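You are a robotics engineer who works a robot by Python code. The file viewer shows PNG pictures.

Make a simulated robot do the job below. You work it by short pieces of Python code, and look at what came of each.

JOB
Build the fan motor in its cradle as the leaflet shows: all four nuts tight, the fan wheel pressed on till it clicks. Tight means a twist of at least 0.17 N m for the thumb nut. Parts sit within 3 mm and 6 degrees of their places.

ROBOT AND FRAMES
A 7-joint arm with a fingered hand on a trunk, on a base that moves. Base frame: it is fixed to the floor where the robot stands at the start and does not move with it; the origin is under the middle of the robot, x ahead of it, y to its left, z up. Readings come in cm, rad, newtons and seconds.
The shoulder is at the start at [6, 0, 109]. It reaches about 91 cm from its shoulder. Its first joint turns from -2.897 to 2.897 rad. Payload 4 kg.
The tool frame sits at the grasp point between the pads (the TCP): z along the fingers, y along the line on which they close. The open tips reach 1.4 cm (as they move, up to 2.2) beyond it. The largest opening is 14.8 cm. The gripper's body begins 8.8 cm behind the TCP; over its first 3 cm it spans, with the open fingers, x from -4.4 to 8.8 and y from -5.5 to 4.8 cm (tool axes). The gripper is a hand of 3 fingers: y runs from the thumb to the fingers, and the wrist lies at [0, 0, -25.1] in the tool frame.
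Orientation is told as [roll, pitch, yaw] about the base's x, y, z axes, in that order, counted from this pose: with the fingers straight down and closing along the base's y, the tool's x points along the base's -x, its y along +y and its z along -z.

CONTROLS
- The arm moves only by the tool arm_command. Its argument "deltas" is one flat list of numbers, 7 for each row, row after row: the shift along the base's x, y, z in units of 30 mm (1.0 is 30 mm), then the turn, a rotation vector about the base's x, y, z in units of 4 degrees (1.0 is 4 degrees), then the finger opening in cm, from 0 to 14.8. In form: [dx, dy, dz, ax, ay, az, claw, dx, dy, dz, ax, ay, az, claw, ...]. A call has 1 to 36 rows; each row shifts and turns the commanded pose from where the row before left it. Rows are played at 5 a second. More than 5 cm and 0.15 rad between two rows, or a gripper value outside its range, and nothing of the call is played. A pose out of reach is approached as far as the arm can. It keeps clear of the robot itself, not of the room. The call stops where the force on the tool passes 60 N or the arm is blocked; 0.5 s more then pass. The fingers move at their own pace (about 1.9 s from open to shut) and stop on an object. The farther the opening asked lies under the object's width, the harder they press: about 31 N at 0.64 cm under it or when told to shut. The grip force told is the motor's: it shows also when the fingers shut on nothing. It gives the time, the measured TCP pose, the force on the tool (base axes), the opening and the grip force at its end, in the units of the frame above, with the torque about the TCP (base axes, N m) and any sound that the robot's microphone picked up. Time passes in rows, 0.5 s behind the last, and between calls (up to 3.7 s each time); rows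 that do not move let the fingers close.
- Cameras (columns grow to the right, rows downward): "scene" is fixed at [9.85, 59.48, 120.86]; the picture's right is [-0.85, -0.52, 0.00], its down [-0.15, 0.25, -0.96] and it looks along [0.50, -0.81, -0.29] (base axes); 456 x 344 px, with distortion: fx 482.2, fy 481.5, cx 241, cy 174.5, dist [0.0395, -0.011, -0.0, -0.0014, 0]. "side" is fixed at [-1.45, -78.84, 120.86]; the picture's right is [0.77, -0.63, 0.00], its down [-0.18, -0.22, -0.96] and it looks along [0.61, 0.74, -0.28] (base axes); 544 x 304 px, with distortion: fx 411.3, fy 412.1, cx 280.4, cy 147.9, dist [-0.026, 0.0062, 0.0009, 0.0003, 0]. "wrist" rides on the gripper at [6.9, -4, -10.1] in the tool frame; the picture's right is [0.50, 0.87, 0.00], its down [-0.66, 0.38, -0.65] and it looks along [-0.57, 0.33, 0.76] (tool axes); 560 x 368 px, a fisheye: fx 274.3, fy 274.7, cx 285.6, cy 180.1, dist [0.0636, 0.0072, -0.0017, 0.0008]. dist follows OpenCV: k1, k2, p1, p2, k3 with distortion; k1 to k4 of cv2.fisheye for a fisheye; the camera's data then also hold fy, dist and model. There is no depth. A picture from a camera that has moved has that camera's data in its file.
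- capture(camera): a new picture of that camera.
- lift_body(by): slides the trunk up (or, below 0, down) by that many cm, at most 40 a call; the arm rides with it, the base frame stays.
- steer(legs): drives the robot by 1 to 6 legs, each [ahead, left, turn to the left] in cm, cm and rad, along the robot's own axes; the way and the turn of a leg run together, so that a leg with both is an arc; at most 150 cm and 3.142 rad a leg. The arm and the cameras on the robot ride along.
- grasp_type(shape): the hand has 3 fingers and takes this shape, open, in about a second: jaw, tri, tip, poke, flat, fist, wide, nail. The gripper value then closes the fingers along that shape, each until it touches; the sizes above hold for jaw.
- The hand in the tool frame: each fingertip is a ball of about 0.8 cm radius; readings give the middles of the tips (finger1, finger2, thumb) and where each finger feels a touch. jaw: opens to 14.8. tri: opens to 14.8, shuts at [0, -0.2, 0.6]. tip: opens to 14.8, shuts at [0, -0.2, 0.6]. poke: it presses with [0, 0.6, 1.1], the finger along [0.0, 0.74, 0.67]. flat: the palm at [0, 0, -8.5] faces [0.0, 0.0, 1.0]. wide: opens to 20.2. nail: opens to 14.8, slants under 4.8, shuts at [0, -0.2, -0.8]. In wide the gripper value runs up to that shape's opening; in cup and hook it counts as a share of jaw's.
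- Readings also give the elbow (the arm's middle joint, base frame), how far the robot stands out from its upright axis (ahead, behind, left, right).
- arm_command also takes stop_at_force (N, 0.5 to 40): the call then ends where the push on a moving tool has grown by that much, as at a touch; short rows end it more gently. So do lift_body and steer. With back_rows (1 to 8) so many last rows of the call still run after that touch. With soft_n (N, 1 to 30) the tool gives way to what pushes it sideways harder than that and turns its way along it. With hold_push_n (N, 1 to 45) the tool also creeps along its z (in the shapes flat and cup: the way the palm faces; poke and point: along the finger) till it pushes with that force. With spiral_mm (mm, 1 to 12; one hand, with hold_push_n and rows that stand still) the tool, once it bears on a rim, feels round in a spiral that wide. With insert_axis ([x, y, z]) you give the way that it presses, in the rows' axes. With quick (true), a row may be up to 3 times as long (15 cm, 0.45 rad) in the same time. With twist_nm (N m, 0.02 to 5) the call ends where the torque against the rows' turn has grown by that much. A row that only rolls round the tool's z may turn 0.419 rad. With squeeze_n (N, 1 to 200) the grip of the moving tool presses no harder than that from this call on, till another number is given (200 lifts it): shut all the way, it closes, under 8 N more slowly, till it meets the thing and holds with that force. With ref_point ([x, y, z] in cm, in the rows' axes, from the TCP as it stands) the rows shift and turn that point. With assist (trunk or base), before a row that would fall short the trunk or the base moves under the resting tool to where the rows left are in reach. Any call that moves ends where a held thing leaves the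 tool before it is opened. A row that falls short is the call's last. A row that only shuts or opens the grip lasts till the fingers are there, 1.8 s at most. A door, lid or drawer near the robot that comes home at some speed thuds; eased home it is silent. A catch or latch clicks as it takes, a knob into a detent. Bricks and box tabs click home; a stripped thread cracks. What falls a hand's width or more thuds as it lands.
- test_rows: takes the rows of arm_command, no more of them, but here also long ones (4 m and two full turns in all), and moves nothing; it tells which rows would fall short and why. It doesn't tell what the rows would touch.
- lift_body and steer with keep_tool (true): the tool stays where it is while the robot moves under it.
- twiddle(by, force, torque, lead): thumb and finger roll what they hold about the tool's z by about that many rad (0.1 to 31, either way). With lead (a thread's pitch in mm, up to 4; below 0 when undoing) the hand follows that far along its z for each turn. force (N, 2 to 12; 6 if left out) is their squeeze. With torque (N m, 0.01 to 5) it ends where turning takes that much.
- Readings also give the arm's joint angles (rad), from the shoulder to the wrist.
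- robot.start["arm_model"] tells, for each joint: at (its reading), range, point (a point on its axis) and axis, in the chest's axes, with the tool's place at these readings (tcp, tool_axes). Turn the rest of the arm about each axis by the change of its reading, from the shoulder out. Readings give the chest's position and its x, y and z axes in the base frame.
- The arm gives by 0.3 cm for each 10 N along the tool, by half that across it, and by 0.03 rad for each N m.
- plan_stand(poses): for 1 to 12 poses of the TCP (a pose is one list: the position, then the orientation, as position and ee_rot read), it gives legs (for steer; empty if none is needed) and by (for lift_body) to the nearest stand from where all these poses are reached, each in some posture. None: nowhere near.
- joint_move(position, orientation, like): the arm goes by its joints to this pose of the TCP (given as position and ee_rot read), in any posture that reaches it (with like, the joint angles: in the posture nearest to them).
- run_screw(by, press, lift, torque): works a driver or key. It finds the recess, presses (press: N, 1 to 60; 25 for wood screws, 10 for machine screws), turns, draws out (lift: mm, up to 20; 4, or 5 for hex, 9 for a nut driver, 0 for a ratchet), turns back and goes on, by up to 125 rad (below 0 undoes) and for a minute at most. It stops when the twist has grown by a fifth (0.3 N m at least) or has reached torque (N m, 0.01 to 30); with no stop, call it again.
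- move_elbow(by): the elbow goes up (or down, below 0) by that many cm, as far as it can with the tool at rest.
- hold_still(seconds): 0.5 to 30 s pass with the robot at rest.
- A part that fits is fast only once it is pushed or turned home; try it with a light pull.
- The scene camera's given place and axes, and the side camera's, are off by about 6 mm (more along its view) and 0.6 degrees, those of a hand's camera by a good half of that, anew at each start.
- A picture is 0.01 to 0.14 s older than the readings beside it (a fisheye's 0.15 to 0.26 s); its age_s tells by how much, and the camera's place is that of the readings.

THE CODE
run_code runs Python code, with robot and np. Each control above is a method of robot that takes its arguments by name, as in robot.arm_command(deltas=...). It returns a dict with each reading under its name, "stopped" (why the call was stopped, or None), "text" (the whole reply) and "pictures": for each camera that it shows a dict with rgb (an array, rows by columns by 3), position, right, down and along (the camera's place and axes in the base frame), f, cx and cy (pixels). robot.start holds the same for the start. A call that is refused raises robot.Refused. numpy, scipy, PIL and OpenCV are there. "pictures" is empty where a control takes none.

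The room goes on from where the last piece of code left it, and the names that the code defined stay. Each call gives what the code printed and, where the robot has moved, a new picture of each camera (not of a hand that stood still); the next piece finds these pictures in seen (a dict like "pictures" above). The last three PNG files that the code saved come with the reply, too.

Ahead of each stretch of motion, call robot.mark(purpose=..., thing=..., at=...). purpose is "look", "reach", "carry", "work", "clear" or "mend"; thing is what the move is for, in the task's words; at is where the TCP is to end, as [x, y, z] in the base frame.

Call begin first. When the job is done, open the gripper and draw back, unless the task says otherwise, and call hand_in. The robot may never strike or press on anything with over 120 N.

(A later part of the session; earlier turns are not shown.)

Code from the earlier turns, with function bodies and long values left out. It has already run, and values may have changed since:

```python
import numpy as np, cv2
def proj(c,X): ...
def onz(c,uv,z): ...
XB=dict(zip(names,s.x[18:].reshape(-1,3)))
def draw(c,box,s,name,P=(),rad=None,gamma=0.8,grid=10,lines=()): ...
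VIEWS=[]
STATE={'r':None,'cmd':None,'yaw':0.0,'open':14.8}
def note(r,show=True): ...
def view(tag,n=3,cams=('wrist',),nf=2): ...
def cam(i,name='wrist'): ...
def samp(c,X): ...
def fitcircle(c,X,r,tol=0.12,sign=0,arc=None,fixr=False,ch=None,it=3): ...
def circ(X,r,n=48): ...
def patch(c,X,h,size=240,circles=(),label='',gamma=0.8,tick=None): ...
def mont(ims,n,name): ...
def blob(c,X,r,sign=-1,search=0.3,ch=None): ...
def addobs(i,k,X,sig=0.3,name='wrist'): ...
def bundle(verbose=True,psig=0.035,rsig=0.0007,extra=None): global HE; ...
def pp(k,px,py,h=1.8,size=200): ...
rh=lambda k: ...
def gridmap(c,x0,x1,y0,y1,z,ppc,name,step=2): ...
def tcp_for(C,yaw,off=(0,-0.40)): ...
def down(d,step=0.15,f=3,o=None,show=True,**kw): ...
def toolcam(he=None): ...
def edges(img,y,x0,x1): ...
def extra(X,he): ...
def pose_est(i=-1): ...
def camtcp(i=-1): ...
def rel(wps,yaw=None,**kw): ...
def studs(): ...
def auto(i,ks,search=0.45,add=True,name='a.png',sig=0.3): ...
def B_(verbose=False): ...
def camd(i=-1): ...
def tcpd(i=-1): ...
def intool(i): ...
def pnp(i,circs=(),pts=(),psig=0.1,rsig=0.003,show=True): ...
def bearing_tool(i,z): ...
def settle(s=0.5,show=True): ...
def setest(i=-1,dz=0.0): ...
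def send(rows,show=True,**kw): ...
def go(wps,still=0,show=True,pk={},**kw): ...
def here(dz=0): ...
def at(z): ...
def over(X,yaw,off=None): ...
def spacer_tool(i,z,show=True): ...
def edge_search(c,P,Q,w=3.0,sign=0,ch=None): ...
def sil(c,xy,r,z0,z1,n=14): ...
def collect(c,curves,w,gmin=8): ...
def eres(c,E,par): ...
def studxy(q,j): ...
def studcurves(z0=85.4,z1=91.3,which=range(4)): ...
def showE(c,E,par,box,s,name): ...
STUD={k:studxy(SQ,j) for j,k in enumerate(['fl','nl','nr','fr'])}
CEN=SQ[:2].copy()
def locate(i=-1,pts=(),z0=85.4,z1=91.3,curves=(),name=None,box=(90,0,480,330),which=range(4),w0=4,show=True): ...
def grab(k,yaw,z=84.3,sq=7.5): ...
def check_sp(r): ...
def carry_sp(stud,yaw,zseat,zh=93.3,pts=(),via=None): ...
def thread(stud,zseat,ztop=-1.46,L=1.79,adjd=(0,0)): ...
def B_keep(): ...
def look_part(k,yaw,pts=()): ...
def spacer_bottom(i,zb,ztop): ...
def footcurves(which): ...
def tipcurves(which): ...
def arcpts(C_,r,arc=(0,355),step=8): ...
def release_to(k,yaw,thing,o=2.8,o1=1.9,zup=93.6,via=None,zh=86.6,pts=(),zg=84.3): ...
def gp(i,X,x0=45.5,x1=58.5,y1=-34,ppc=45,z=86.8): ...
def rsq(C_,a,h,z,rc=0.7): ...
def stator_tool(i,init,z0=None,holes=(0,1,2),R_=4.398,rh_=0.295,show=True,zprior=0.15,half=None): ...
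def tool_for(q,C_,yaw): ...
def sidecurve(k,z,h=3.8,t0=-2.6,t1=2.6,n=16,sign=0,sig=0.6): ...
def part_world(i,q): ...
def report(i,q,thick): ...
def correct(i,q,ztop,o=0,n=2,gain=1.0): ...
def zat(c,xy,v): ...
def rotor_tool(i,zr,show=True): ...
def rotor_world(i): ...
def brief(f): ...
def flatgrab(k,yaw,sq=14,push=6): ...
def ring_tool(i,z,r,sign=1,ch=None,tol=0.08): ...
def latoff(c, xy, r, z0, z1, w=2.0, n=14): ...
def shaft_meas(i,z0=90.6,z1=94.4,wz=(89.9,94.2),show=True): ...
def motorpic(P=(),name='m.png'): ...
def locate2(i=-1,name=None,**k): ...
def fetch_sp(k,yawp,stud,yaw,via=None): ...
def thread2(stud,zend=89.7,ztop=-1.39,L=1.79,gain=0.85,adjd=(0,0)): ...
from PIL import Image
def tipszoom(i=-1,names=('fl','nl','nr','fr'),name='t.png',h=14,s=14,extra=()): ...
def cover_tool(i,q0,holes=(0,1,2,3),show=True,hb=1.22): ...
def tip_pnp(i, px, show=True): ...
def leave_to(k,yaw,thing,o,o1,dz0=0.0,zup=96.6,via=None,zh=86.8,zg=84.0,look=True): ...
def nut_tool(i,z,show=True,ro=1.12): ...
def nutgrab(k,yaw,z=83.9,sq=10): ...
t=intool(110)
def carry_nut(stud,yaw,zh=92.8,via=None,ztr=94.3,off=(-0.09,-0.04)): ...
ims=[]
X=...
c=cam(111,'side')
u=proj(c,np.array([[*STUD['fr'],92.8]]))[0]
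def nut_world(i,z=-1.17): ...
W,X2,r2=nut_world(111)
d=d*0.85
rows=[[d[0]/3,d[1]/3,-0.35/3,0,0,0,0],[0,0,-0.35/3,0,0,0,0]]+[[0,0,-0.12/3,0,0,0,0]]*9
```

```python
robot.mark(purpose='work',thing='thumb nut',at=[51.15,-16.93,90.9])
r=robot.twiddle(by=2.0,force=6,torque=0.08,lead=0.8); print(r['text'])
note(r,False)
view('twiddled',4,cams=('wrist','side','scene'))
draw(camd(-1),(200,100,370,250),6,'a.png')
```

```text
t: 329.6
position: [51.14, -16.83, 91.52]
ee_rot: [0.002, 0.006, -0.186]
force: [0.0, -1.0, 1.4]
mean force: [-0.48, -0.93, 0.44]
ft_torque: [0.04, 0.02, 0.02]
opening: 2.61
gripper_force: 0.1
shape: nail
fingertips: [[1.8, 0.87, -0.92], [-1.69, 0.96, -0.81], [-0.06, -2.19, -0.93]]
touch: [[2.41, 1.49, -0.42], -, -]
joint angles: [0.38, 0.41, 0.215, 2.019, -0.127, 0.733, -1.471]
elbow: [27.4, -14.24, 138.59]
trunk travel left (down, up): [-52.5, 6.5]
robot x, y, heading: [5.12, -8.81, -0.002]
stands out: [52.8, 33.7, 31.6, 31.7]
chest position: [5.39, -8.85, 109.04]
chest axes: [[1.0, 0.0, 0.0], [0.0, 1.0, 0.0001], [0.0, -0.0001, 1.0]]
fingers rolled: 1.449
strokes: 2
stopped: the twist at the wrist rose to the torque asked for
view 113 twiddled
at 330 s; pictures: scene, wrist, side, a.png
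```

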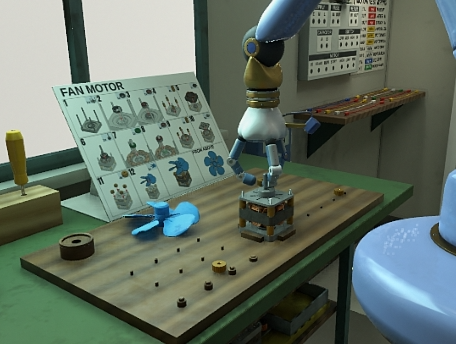

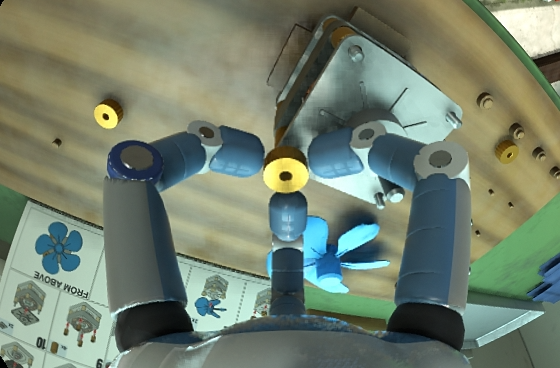

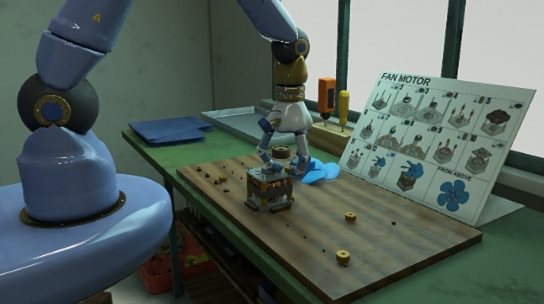

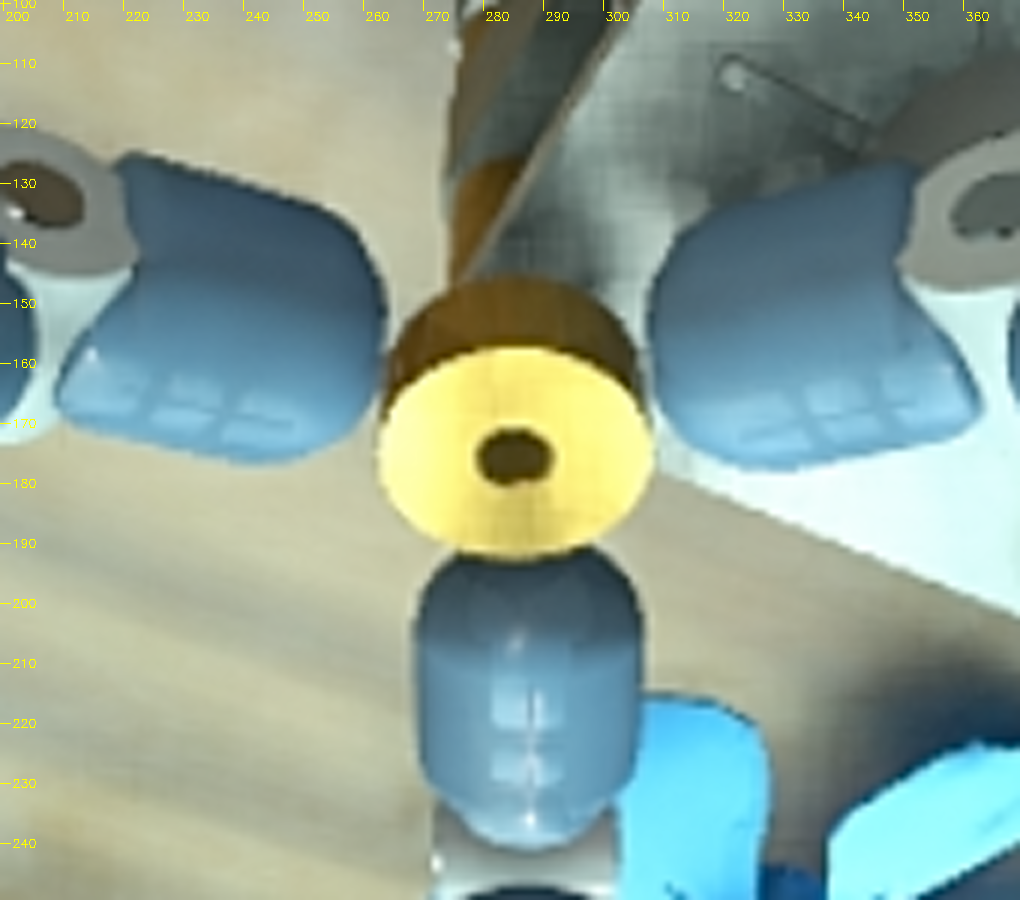

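```python
locate(113,which=[],curves=studcurves(90.9,91.6,[0,1,2]),name='b.png',box=(240,10,480,230))
tipszoom(113,('fl','nl','nr'))
c=camd(113)
for z in(92.1,92.2,92.3,92.4,92.5,92.6):
    X,rr,e=fitcircle(c,onz(c,(285.3,175.6),z),1.07,0.1,-1); print(z,(X[:2]-STUD['fr']).round(3),round(rr,3))
for z in(91.9,92.0,92.1):
    print('boss',fitcircle(c,[*CEN,z],1.55,0.1,0,arc=(170,230)))
motorpic([[*STUD['fr'],z] for z in(90.79,92.09)])
```

```text
locate 113 [ 0.118 -0.373  0.    -0.001 -0.002  0.027] n 84 med 0.56 [] tcp [ 51.153 -16.866  91.595] tilt [-0.007  0.002]
[381.2 206.2]
[458.4 124.9]
[359.2  56. ]
92.1 [0.293 0.078] 1.119
92.2 [0.212 0.047] 1.106
92.3 [0.136 0.017] 1.097
92.4 [ 0.056 -0.015] 1.085
92.5 [-0.023 -0.043] 1.074
92.6 [-0.101 -0.073] 1.063
boss (array([ 48.823, -13.25 ,  91.9  ]), np.float64(1.7897694011156497), 0.009215147838412152)
boss (array([ 48.733, -13.328,  92.   ]), np.float64(1.7319016158704992), 0.007010631542148094)
boss (array([ 48.651, -13.399,  92.1  ]), np.float64(1.6820030779764352), 0.0062615565346855195)
at 330 s; pictures: b.png, t.png, m.png
```

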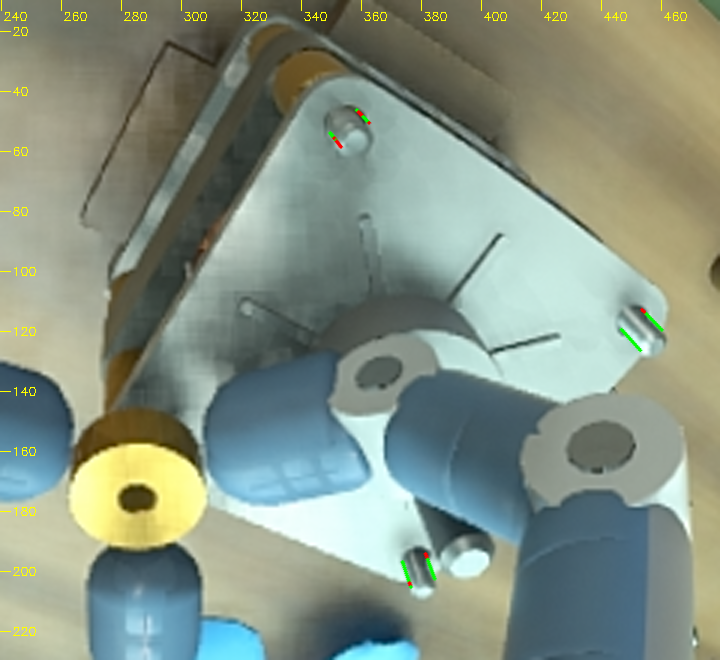

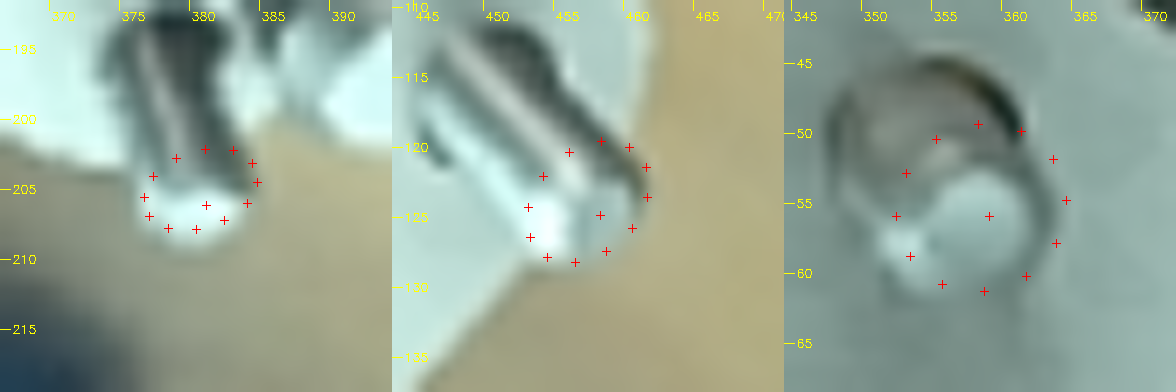

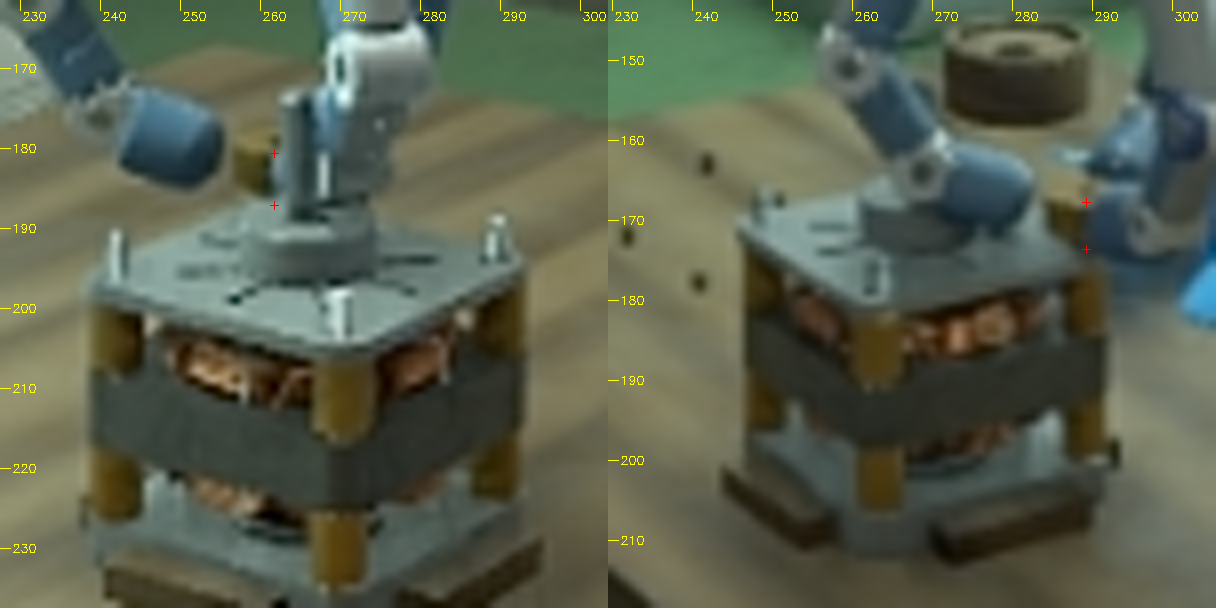

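```python
robot.mark(purpose='mend',thing='thumb nut',at=[51.14,-16.83,91.0])
STATE['open']=2.7
def roll(deg,o): return [0,0,0,0,0,deg/4,o]
rows=[roll(20,2.61)]*3+[[0,0,-0.27/3,0,0,7/4,2.61]]*2+[[0,0,0,0,0,0,2.61]]
r=send(rows,stop_at_force=4)
view('back',4,cams=('wrist','side','scene'))
draw(camd(-1),(150,70,450,280),4,'a.png')
motorpic([[*STUD['fr'],z] for z in(90.79,92.09)])
```

```text
t: 331.1 | position: [51.08, -16.72, 91.02] | ee_rot: [0.002, 0.008, 1.107] | force: [-0.5, -0.7, 0.5] | ft_torque: [0.02, -0.02, -0.02] | opening: 2.62 | gripper_force: 0.1 | shape: nail | fingertips: [[1.76, 0.97, -0.89], [-1.78, 0.99, -0.79], [-0.02, -2.14, -0.89]] | joints allow a turn about the tool's z of: [6.283, -1.047]
view 114 back
at 331 s; pictures: scene, wrist, side, a.png, m.png
```

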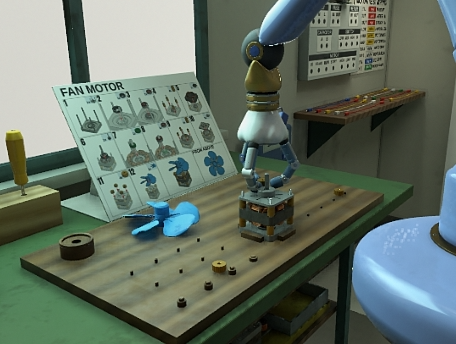

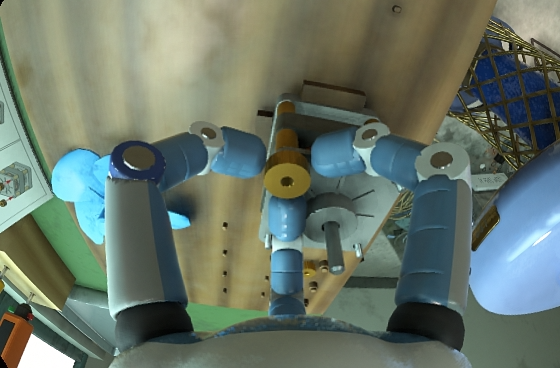

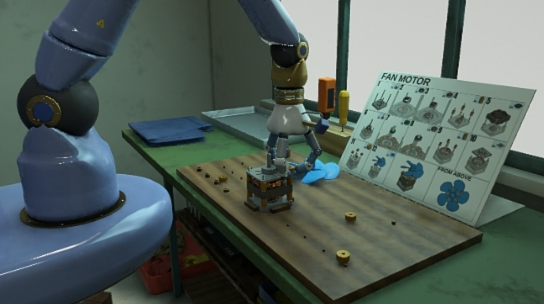

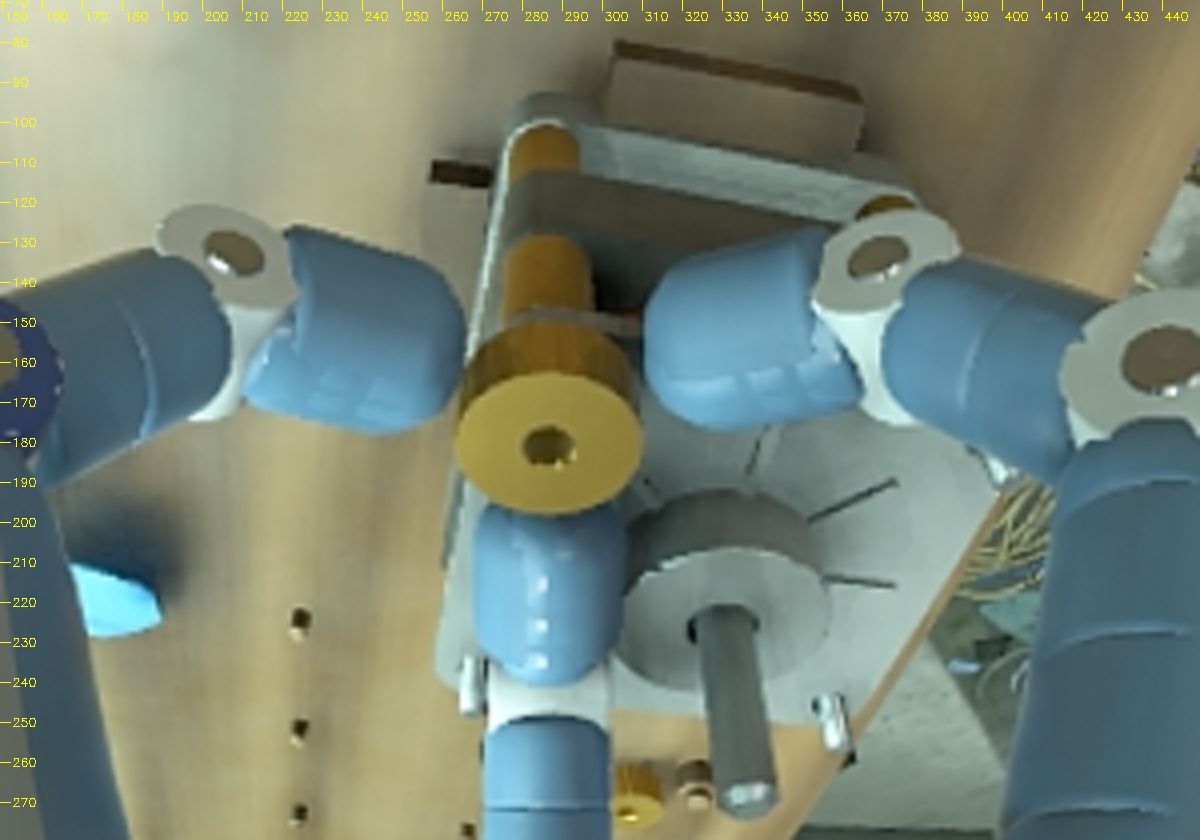

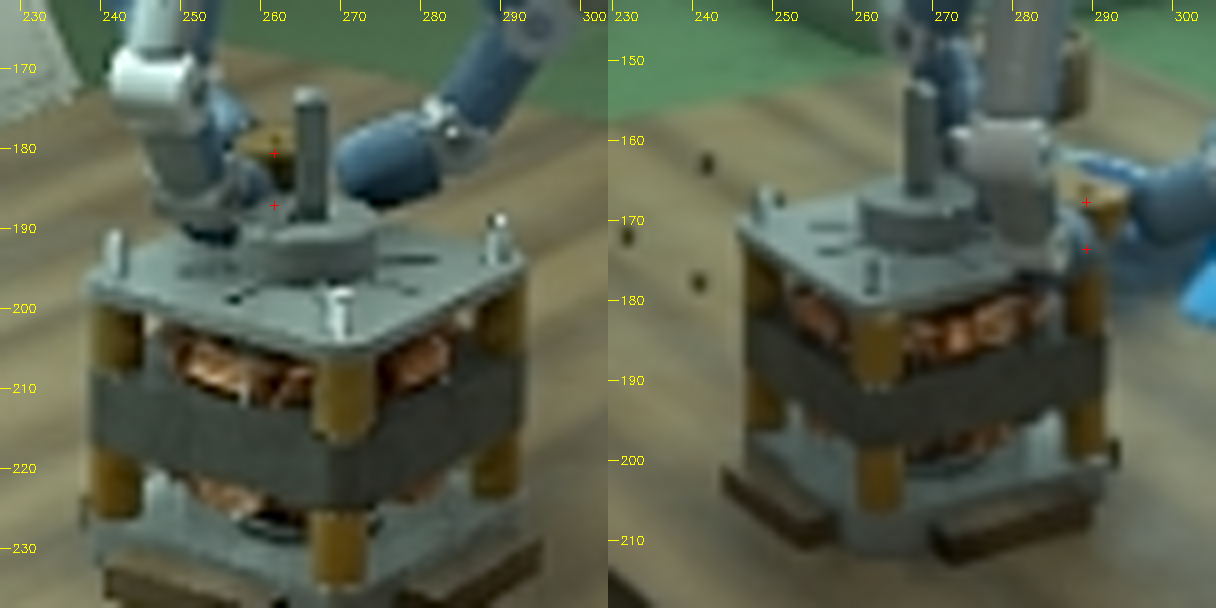

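```python
robot.mark(purpose='work',thing='thumb nut',at=[51.14,-16.8,91.0])
def strokes(n,step=17.5,o=2.65,tw=0.1,sq=9,first_closed=False,show=True):
    one=[[0,0,0,0,0,0,0]]+[roll(-step,0)]*3+[[0,0,0,0,0,0,o]]+[roll(step,o)]*3
    rows=one*n
    if first_closed: rows=rows[1:]
    return send(rows,show,twist_nm=tw,squeeze_n=sq)
def nutv(i):
    t=intool(i); X,rr,e=fitcircle(t,blob(t,[-0.08,0,-1.25],0.3,-1,0.5),1.07,0.1,-1,arc=(-70,10,50,130,170,250))
    return proj(t,np.array([X]))[0].round(2),round(float(rr),3)
print(nutv(114))
r=strokes(4)
view('strokes',4,cams=('wrist','side','scene'))
print(nutv(-1))
draw(camd(-1),(150,70,450,280),4,'a.png')
```

```text
(array([286.63, 181.45]), 1.092)
t: 342.8 | position: [50.99, -16.69, 90.97] | ee_rot: [-0.001, 0.009, 1.115] | force: [0.7, 0.5, -0.4] | ft_torque: [-0.04, -0.02, -0.01] | opening: 2.59 | gripper_force: 0.1 | shape: nail | fingertips: [[1.85, 1.1, -0.75], [-1.84, 1.1, -0.79], [0.04, -2.04, -0.9]] | joints allow a turn about the tool's z of: [6.283, -1.047]
view 115 strokes
(array([288.18, 180.32]), 1.102)
at 343 s; pictures: scene, wrist, side, a.png
```

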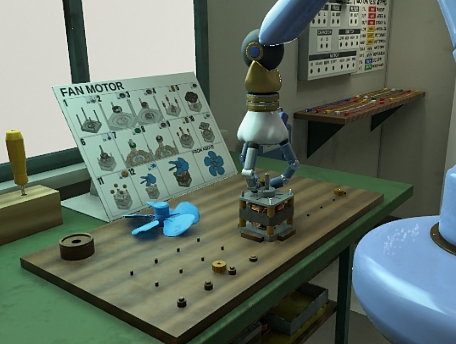

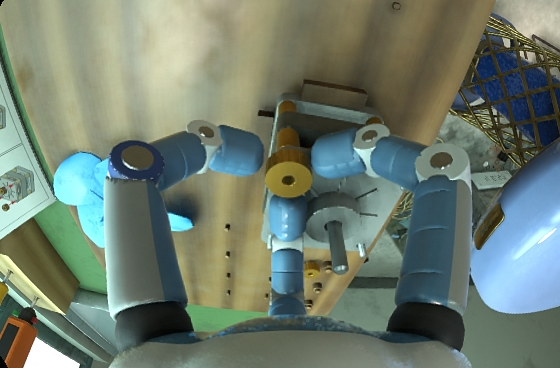

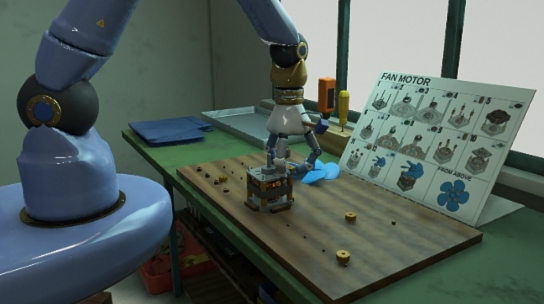

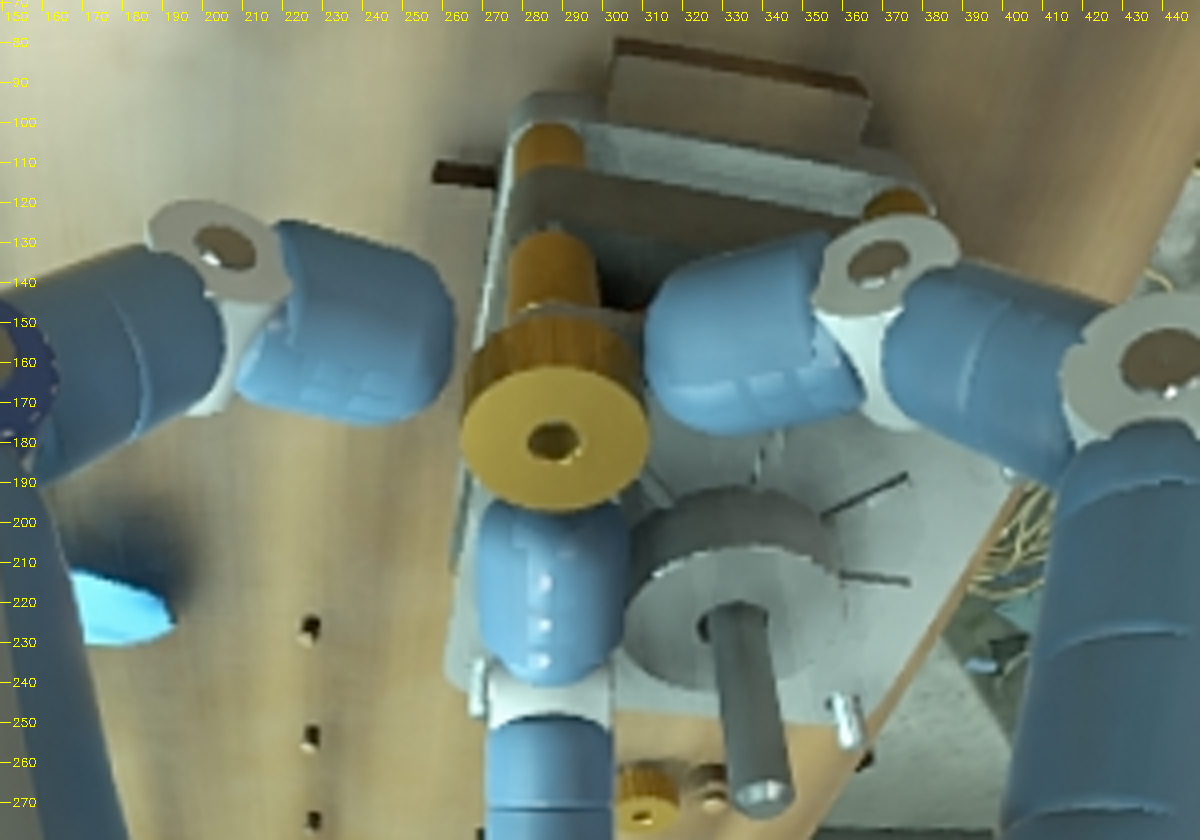

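```python
import cv2
def shift_px(i,j,box):
    A=VIEWS[i]['wrist']['rgb'].astype(np.float32).mean(2);B=VIEWS[j]['wrist']['rgb'].astype(np.float32).mean(2)
    x0,y0,x1,y1=box; T=A[y0:y1,x0:x1]; S=B[y0-9:y1+9,x0-9:x1+9]
    m=cv2.matchTemplate(S,T,cv2.TM_CCOEFF_NORMED); _,q,_,(x,y)=cv2.minMaxLoc(m)
    W=np.array([[1,0,x0+x-9],[0,1,y0+y-9]],np.float32)
    try: q,W=cv2.findTransformECC(T,B,W,cv2.MOTION_TRANSLATION,(3,50,1e-5),None,1)
    except Exception as e: pass
    return np.array([W[0,2]-x0,W[1,2]-y0])
def sunk(i,j):
    a=shift_px(i,j,(272,106,304,140)); b=shift_px(i,j,(300,196,356,236)); n=np.array(nutv(j)[0])-nutv(i)[0]
    return np.round(np.r_[a[1],b[1],n[1],((a[1]+b[1])/2-n[1])/13.5],3)
print(sunk(114,115))
for k in range(3):
    r=strokes(4,show=False); view('strokes',3)
    print(r['t'],r['position'],r['ee_rot'],r['ft_torque'],r['stopped'],sunk(114,len(VIEWS)-1) if not r['stopped'] else '')
    if r['stopped']: break
draw(camd(-1),(150,70,450,280),4,'a.png')
```

```text
[-0.839 -0.559 -1.13   0.032]
view 116 strokes
354.4 [51.07, -16.72, 91.03] [0.001, 0.009, 1.108] [0.01, 0.0, -0.01] None [ 0.373  0.606 -0.26   0.056]
view 117 strokes
365.8 [50.96, -16.79, 90.97] [0.0, 0.01, 1.11] [-0.03, 0.01, -0.01] None [-0.257 -0.253 -1.86   0.119]
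view 118 strokes
377.0 [50.9, -16.85, 91.07] [-0.003, 0.004, 1.11] [-0.01, -0.01, 0.0] None [-0.446 -2.253 -2.78   0.106]
at 377 s; pictures: scene, wrist, side, a.png
```

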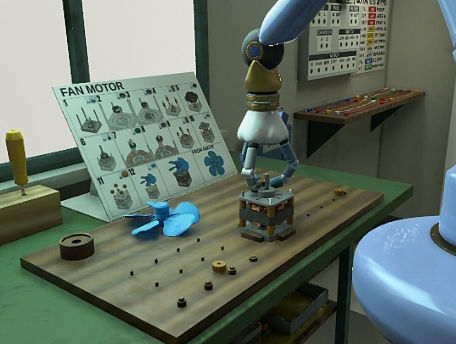

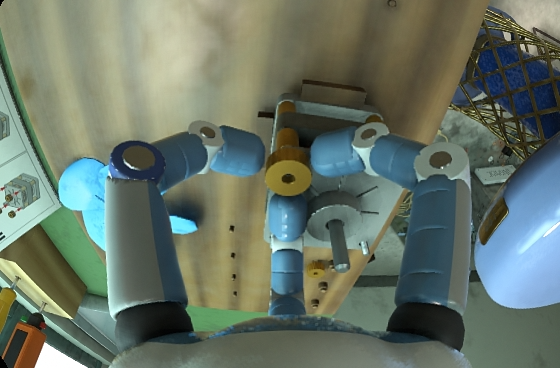

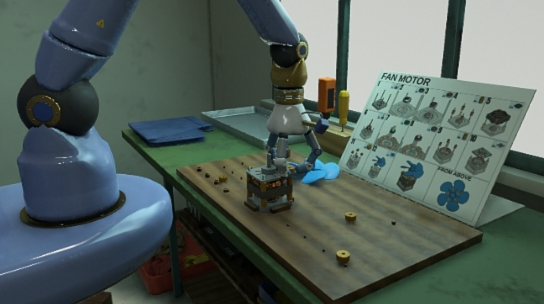

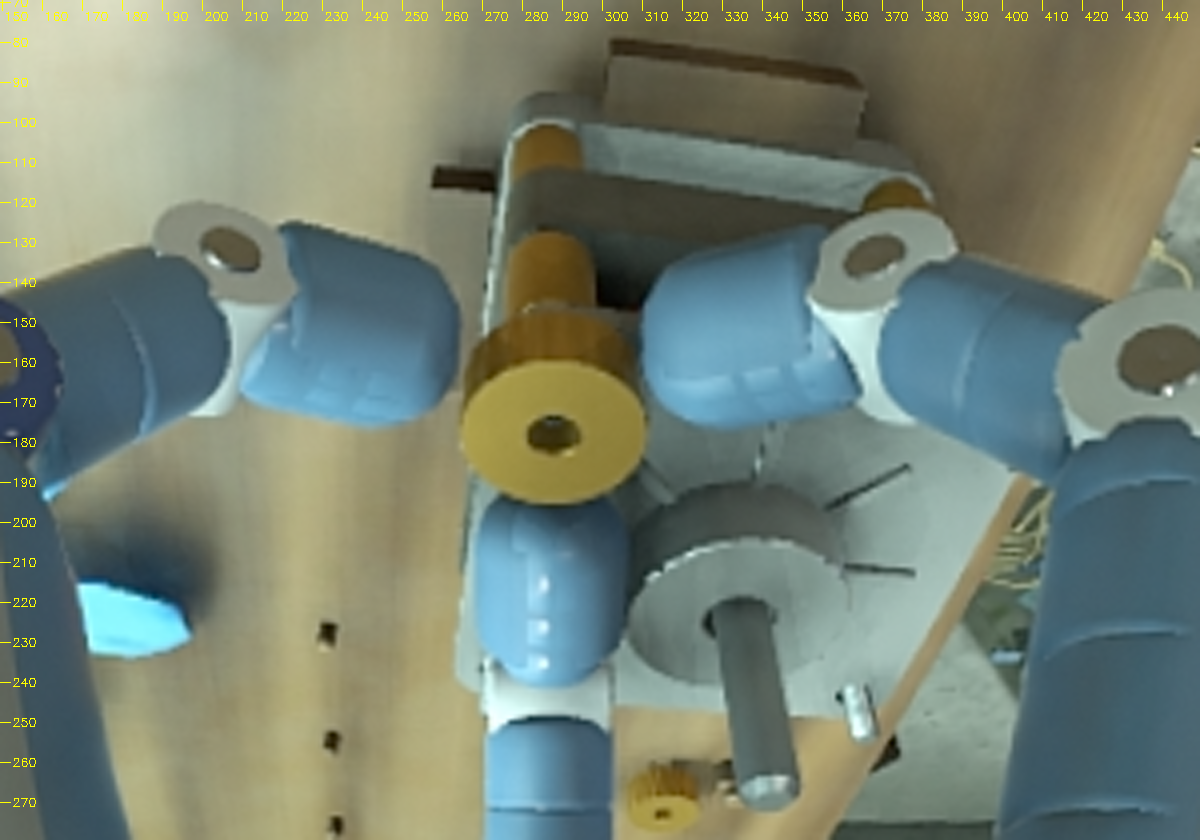

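```python
def runon(ref,nmax,step=17.5,o=2.65,tw=0.1):
    for k in range(nmax):
        r=strokes(4,step=step,o=o,tw=tw,show=False); view('strokes',3)
        print(r['t'],r['position'],r['ee_rot'],r['ft_torque'],r['opening'],r['stopped'],sunk(ref,len(VIEWS)-1) if (not r['stopped'] and ref) else '')
        if r['stopped']: break
    return r
r=runon(114,4)
draw(camd(-1),(150,70,450,280),4,'a.png')
view('x',3,cams=('wrist','side','scene'))
motorpic([[*STUD['fr'],z] for z in(90.79,92.09)])
```

```text
view 119 strokes
389.1 [51.06, -16.8, 91.1] [0.003, 0.009, 1.107] [-0.03, 0.0, -0.05] 2.56 None [-0.921 -0.71  -3.43   0.194]
view 120 strokes
400.8 [51.08, -16.75, 91.09] [0.002, 0.008, 1.11] [-0.04, 0.0, 0.03] 2.52 None [-0.714 -1.681 -3.9    0.2  ]
view 121 strokes
412.4 [51.06, -16.83, 91.09] [0.001, 0.009, 1.106] [0.01, 0.03, -0.01] 2.52 None [-0.267 -2.138 -3.81   0.193]
view 122 strokes
423.9 [51.13, -16.77, 91.02] [0.002, 0.01, 1.111] [0.02, 0.0, -0.06] 2.61 None [ 0.371  1.077 -2.54   0.242]
view 123 x
at 424 s; pictures: scene, wrist, side, a.png, m.png
```

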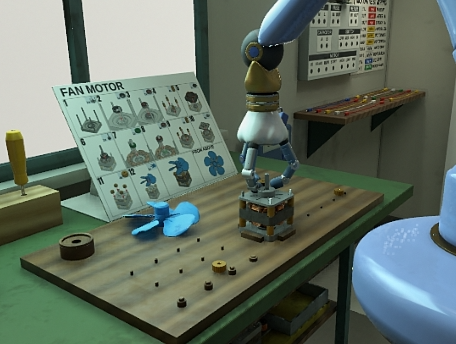

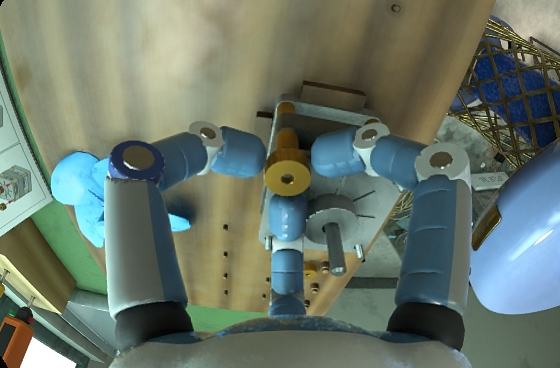

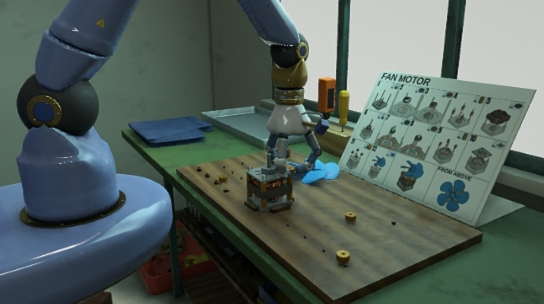

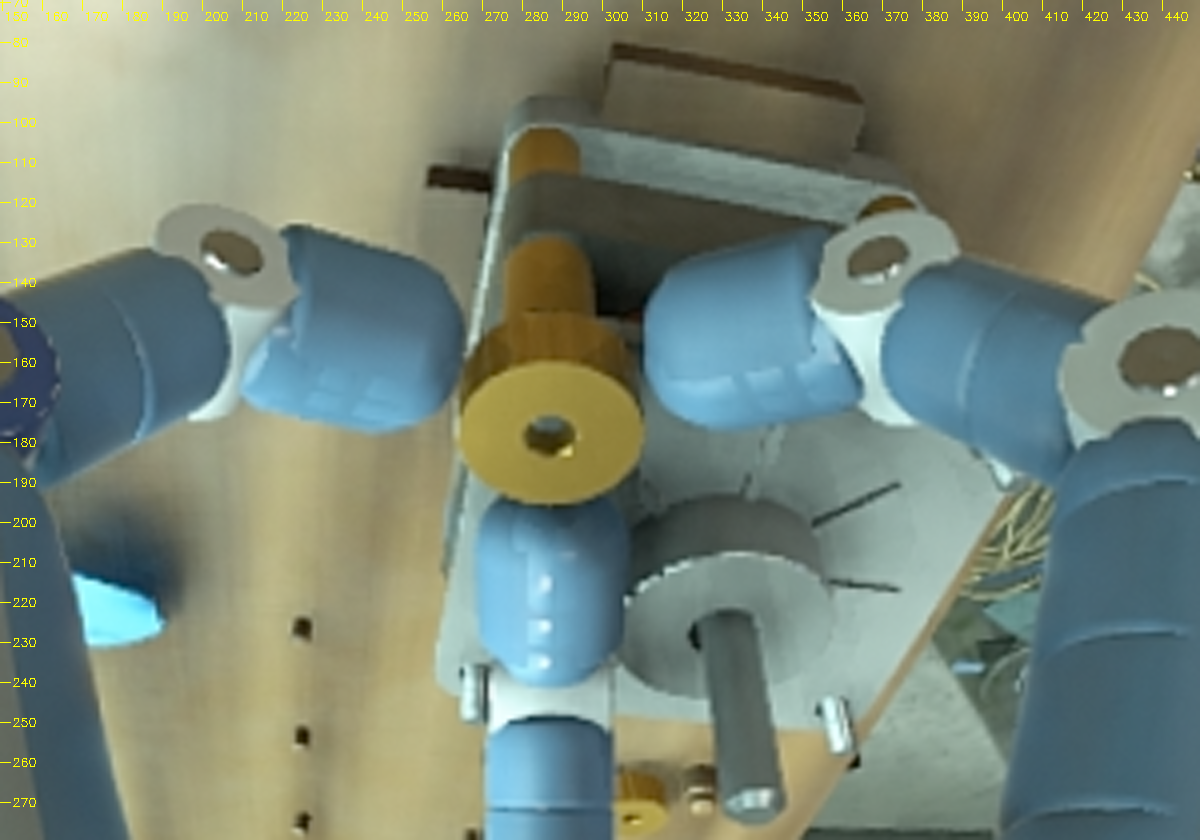

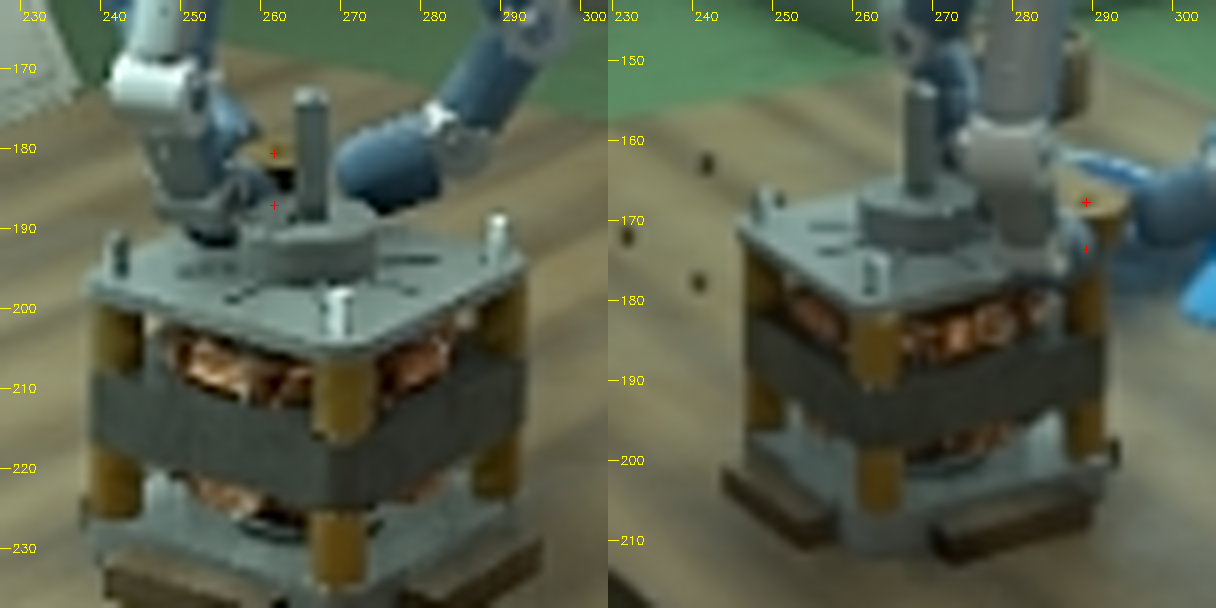

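```python
r=send([[0]*7]+[roll(-6.5,0)]*8+[[0]*7]*2,twist_nm=0.22,squeeze_n=22)
view('firm',3)
draw(camd(-1),(150,70,450,280),4,'a.png')
```

```text
t: 426.8 | position: [50.94, -16.78, 90.9] | ee_rot: [-0.001, 0.011, 0.202] | force: [2.2, -2.3, 0.7] | mean force: [2.17, -1.65, -0.21] | ft_torque: [0.03, 0.04, 0.02] | opening: 1.68 | gripper_force: 21.6 | shape: nail | fingertips: [[1.4, 0.79, -0.93], [-1.17, 0.68, -0.85], [-0.02, -1.61, -0.93]] | touch: [[1.02, 0.56, -0.92], [-0.85, 0.43, -0.87], [-0.05, -1.24, -0.91]] | joints allow a turn about the tool's z of: [5.934, -1.92]
view 124 firm
at 427 s; pictures: scene, wrist, side, a.png
```

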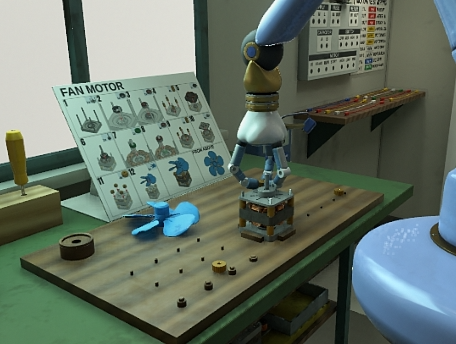

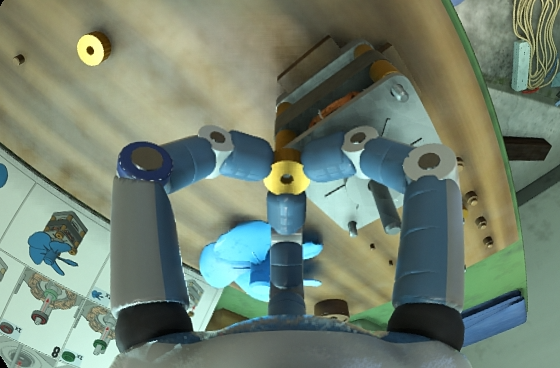

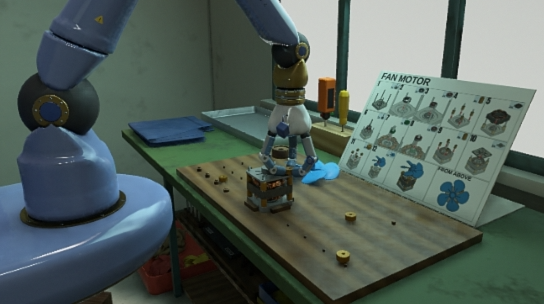

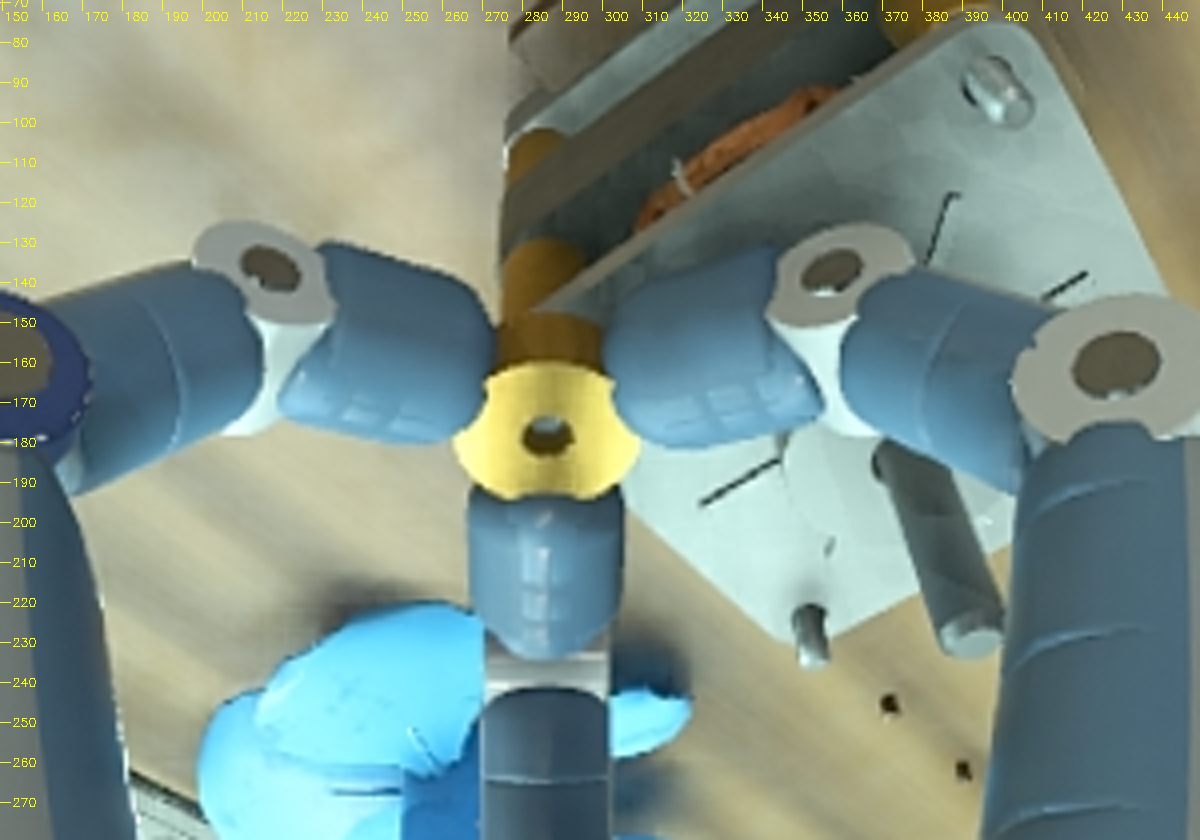

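```python
def strokes(n,step=(23.5,23.5,5.5),o=2.65,tw=0.1,sq=9,show=True,d=(0,0,0)):
    # starts and ends at the end of a stroke, fingers shut
    one=[[0,0,0,0,0,0,o]]+[roll(s,o) for s in step]+[[0]*7]+[roll(-s,0) for s in step]+[[0]*7]
    rows=[list(x) for x in one*n]
    rows[3][:3]=[x/3 for x in d]
    return send(rows,show,twist_nm=tw,squeeze_n=sq)
def nuth(i):
    t=intool(i); X=blob(t,[-0.08,0,-1.15],0.3,-1,0.5); X,rr,e=fitcircle(t,X,1.07,0.1,-1,arc=(-50,-10,70,110,190,230))
    return proj(t,np.array([X]))[0].round(2)
def sunk2(i,j):
    a=shift_px(i,j,(272,106,304,136)); n=nuth(j)-nuth(i)
    return np.round(np.r_[a[1],n[1],(a[1]*1.25-n[1])/13.5],3)
r=strokes(4,d=(0.05,-0.04,-0.03))
view('strokes',3); print(sunk2(124,len(VIEWS)-1))
draw(camd(-1),(150,70,450,280),4,'a.png')
```

```text
t: 439.8 | position: [51.11, -16.89, 90.95] | ee_rot: [0.003, 0.004, 0.199] | force: [0.2, -0.2, -0.1] | ft_torque: [-0.01, 0.01, 0.05] | opening: 1.88 | gripper_force: 9.0 | shape: nail | fingertips: [[1.49, 0.82, -0.95], [-1.28, 0.9, -0.92], [-0.02, -1.61, -0.93]] | touch: [[1.13, 0.54, -0.93], [-0.75, 0.5, -0.92], [0.12, -1.27, -0.93]] | joints allow a turn about the tool's z of: [5.934, -1.92]
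view 125 strokes
[ 1.17  -0.08   0.114]
at 440 s; pictures: scene, wrist, side, a.png
```

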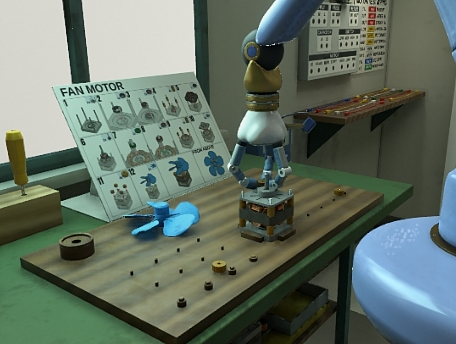

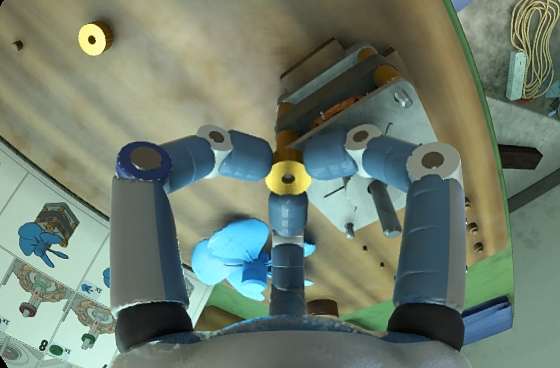

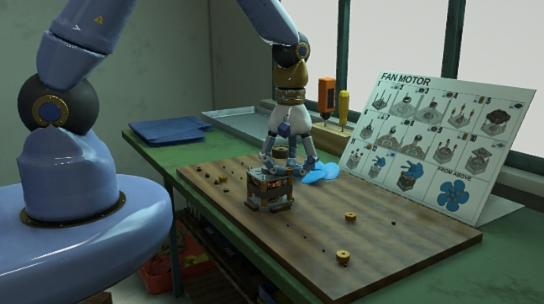

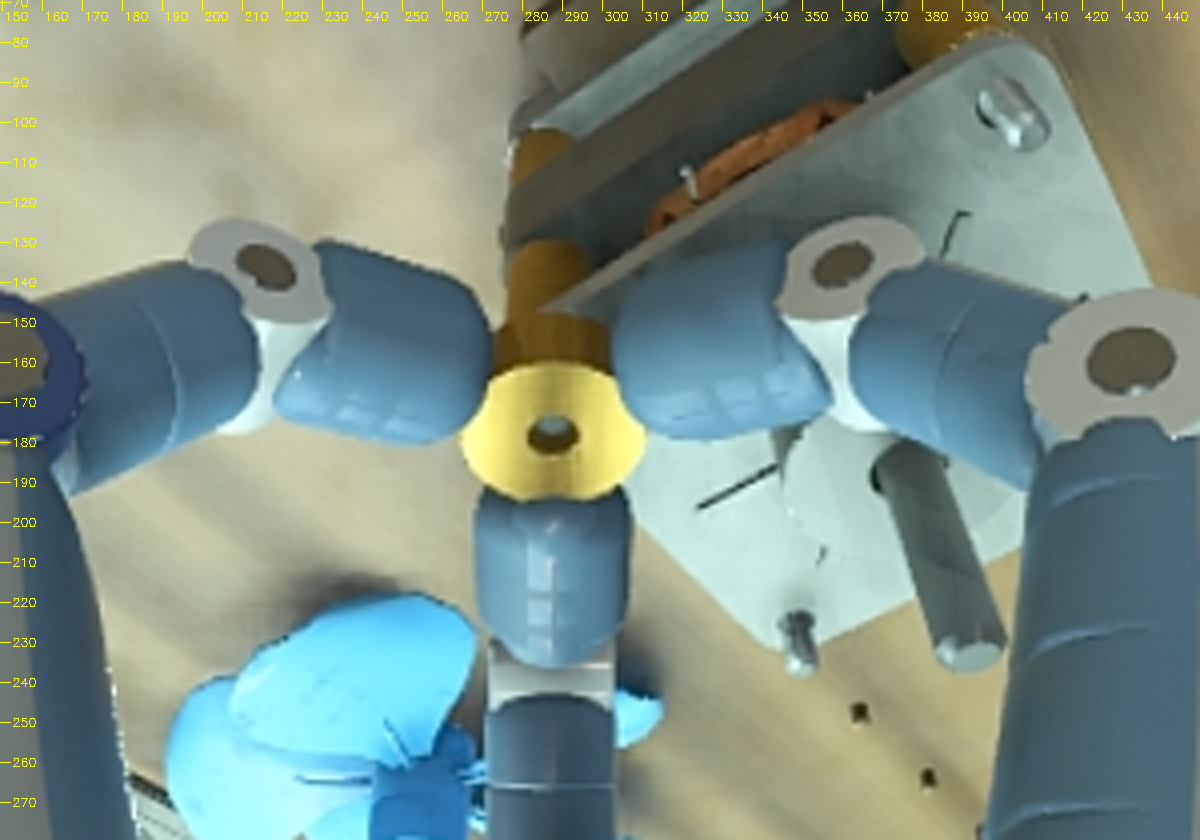

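```python
def firm(o=2.65,step=(23.5,23.5,5.5),tw=0.22,sq=24,deg=52.5,n=10,back=True,d=(0,0,0)):
    if back:
        rows=[[0,0,0,0,0,0,o]]+[roll(s,o) for s in step]; rows[-1][:3]=[x/3 for x in d]
        send(rows+[[0]*7],False,squeeze_n=sq)
    r=send([roll(-deg/n,0)]*n+[[0]*7],twist_nm=tw,squeeze_n=sq)
    view('firm',3); return r
r=firm()
draw(camd(-1),(150,70,450,280),4,'a.png')
```

```text
t: 444.9 | position: [51.11, -16.91, 90.77] | ee_rot: [-0.003, 0.005, 0.203] | force: [2.4, 0.6, 0.2] | ft_torque: [-0.02, 0.01, 0.11] | opening: 1.62 | gripper_force: 24.3 | shape: nail | fingertips: [[1.49, 0.71, -0.89], [-1.2, 0.73, -0.89], [0.03, -1.66, -0.97]] | touch: [[1.11, 0.42, -0.86], [-0.79, 0.52, -0.81], [-0.02, -1.12, -0.87]] | joints allow a turn about the tool's z of: [5.934, -1.92]
view 126 firm
at 445 s; pictures: scene, wrist, side, a.png
```

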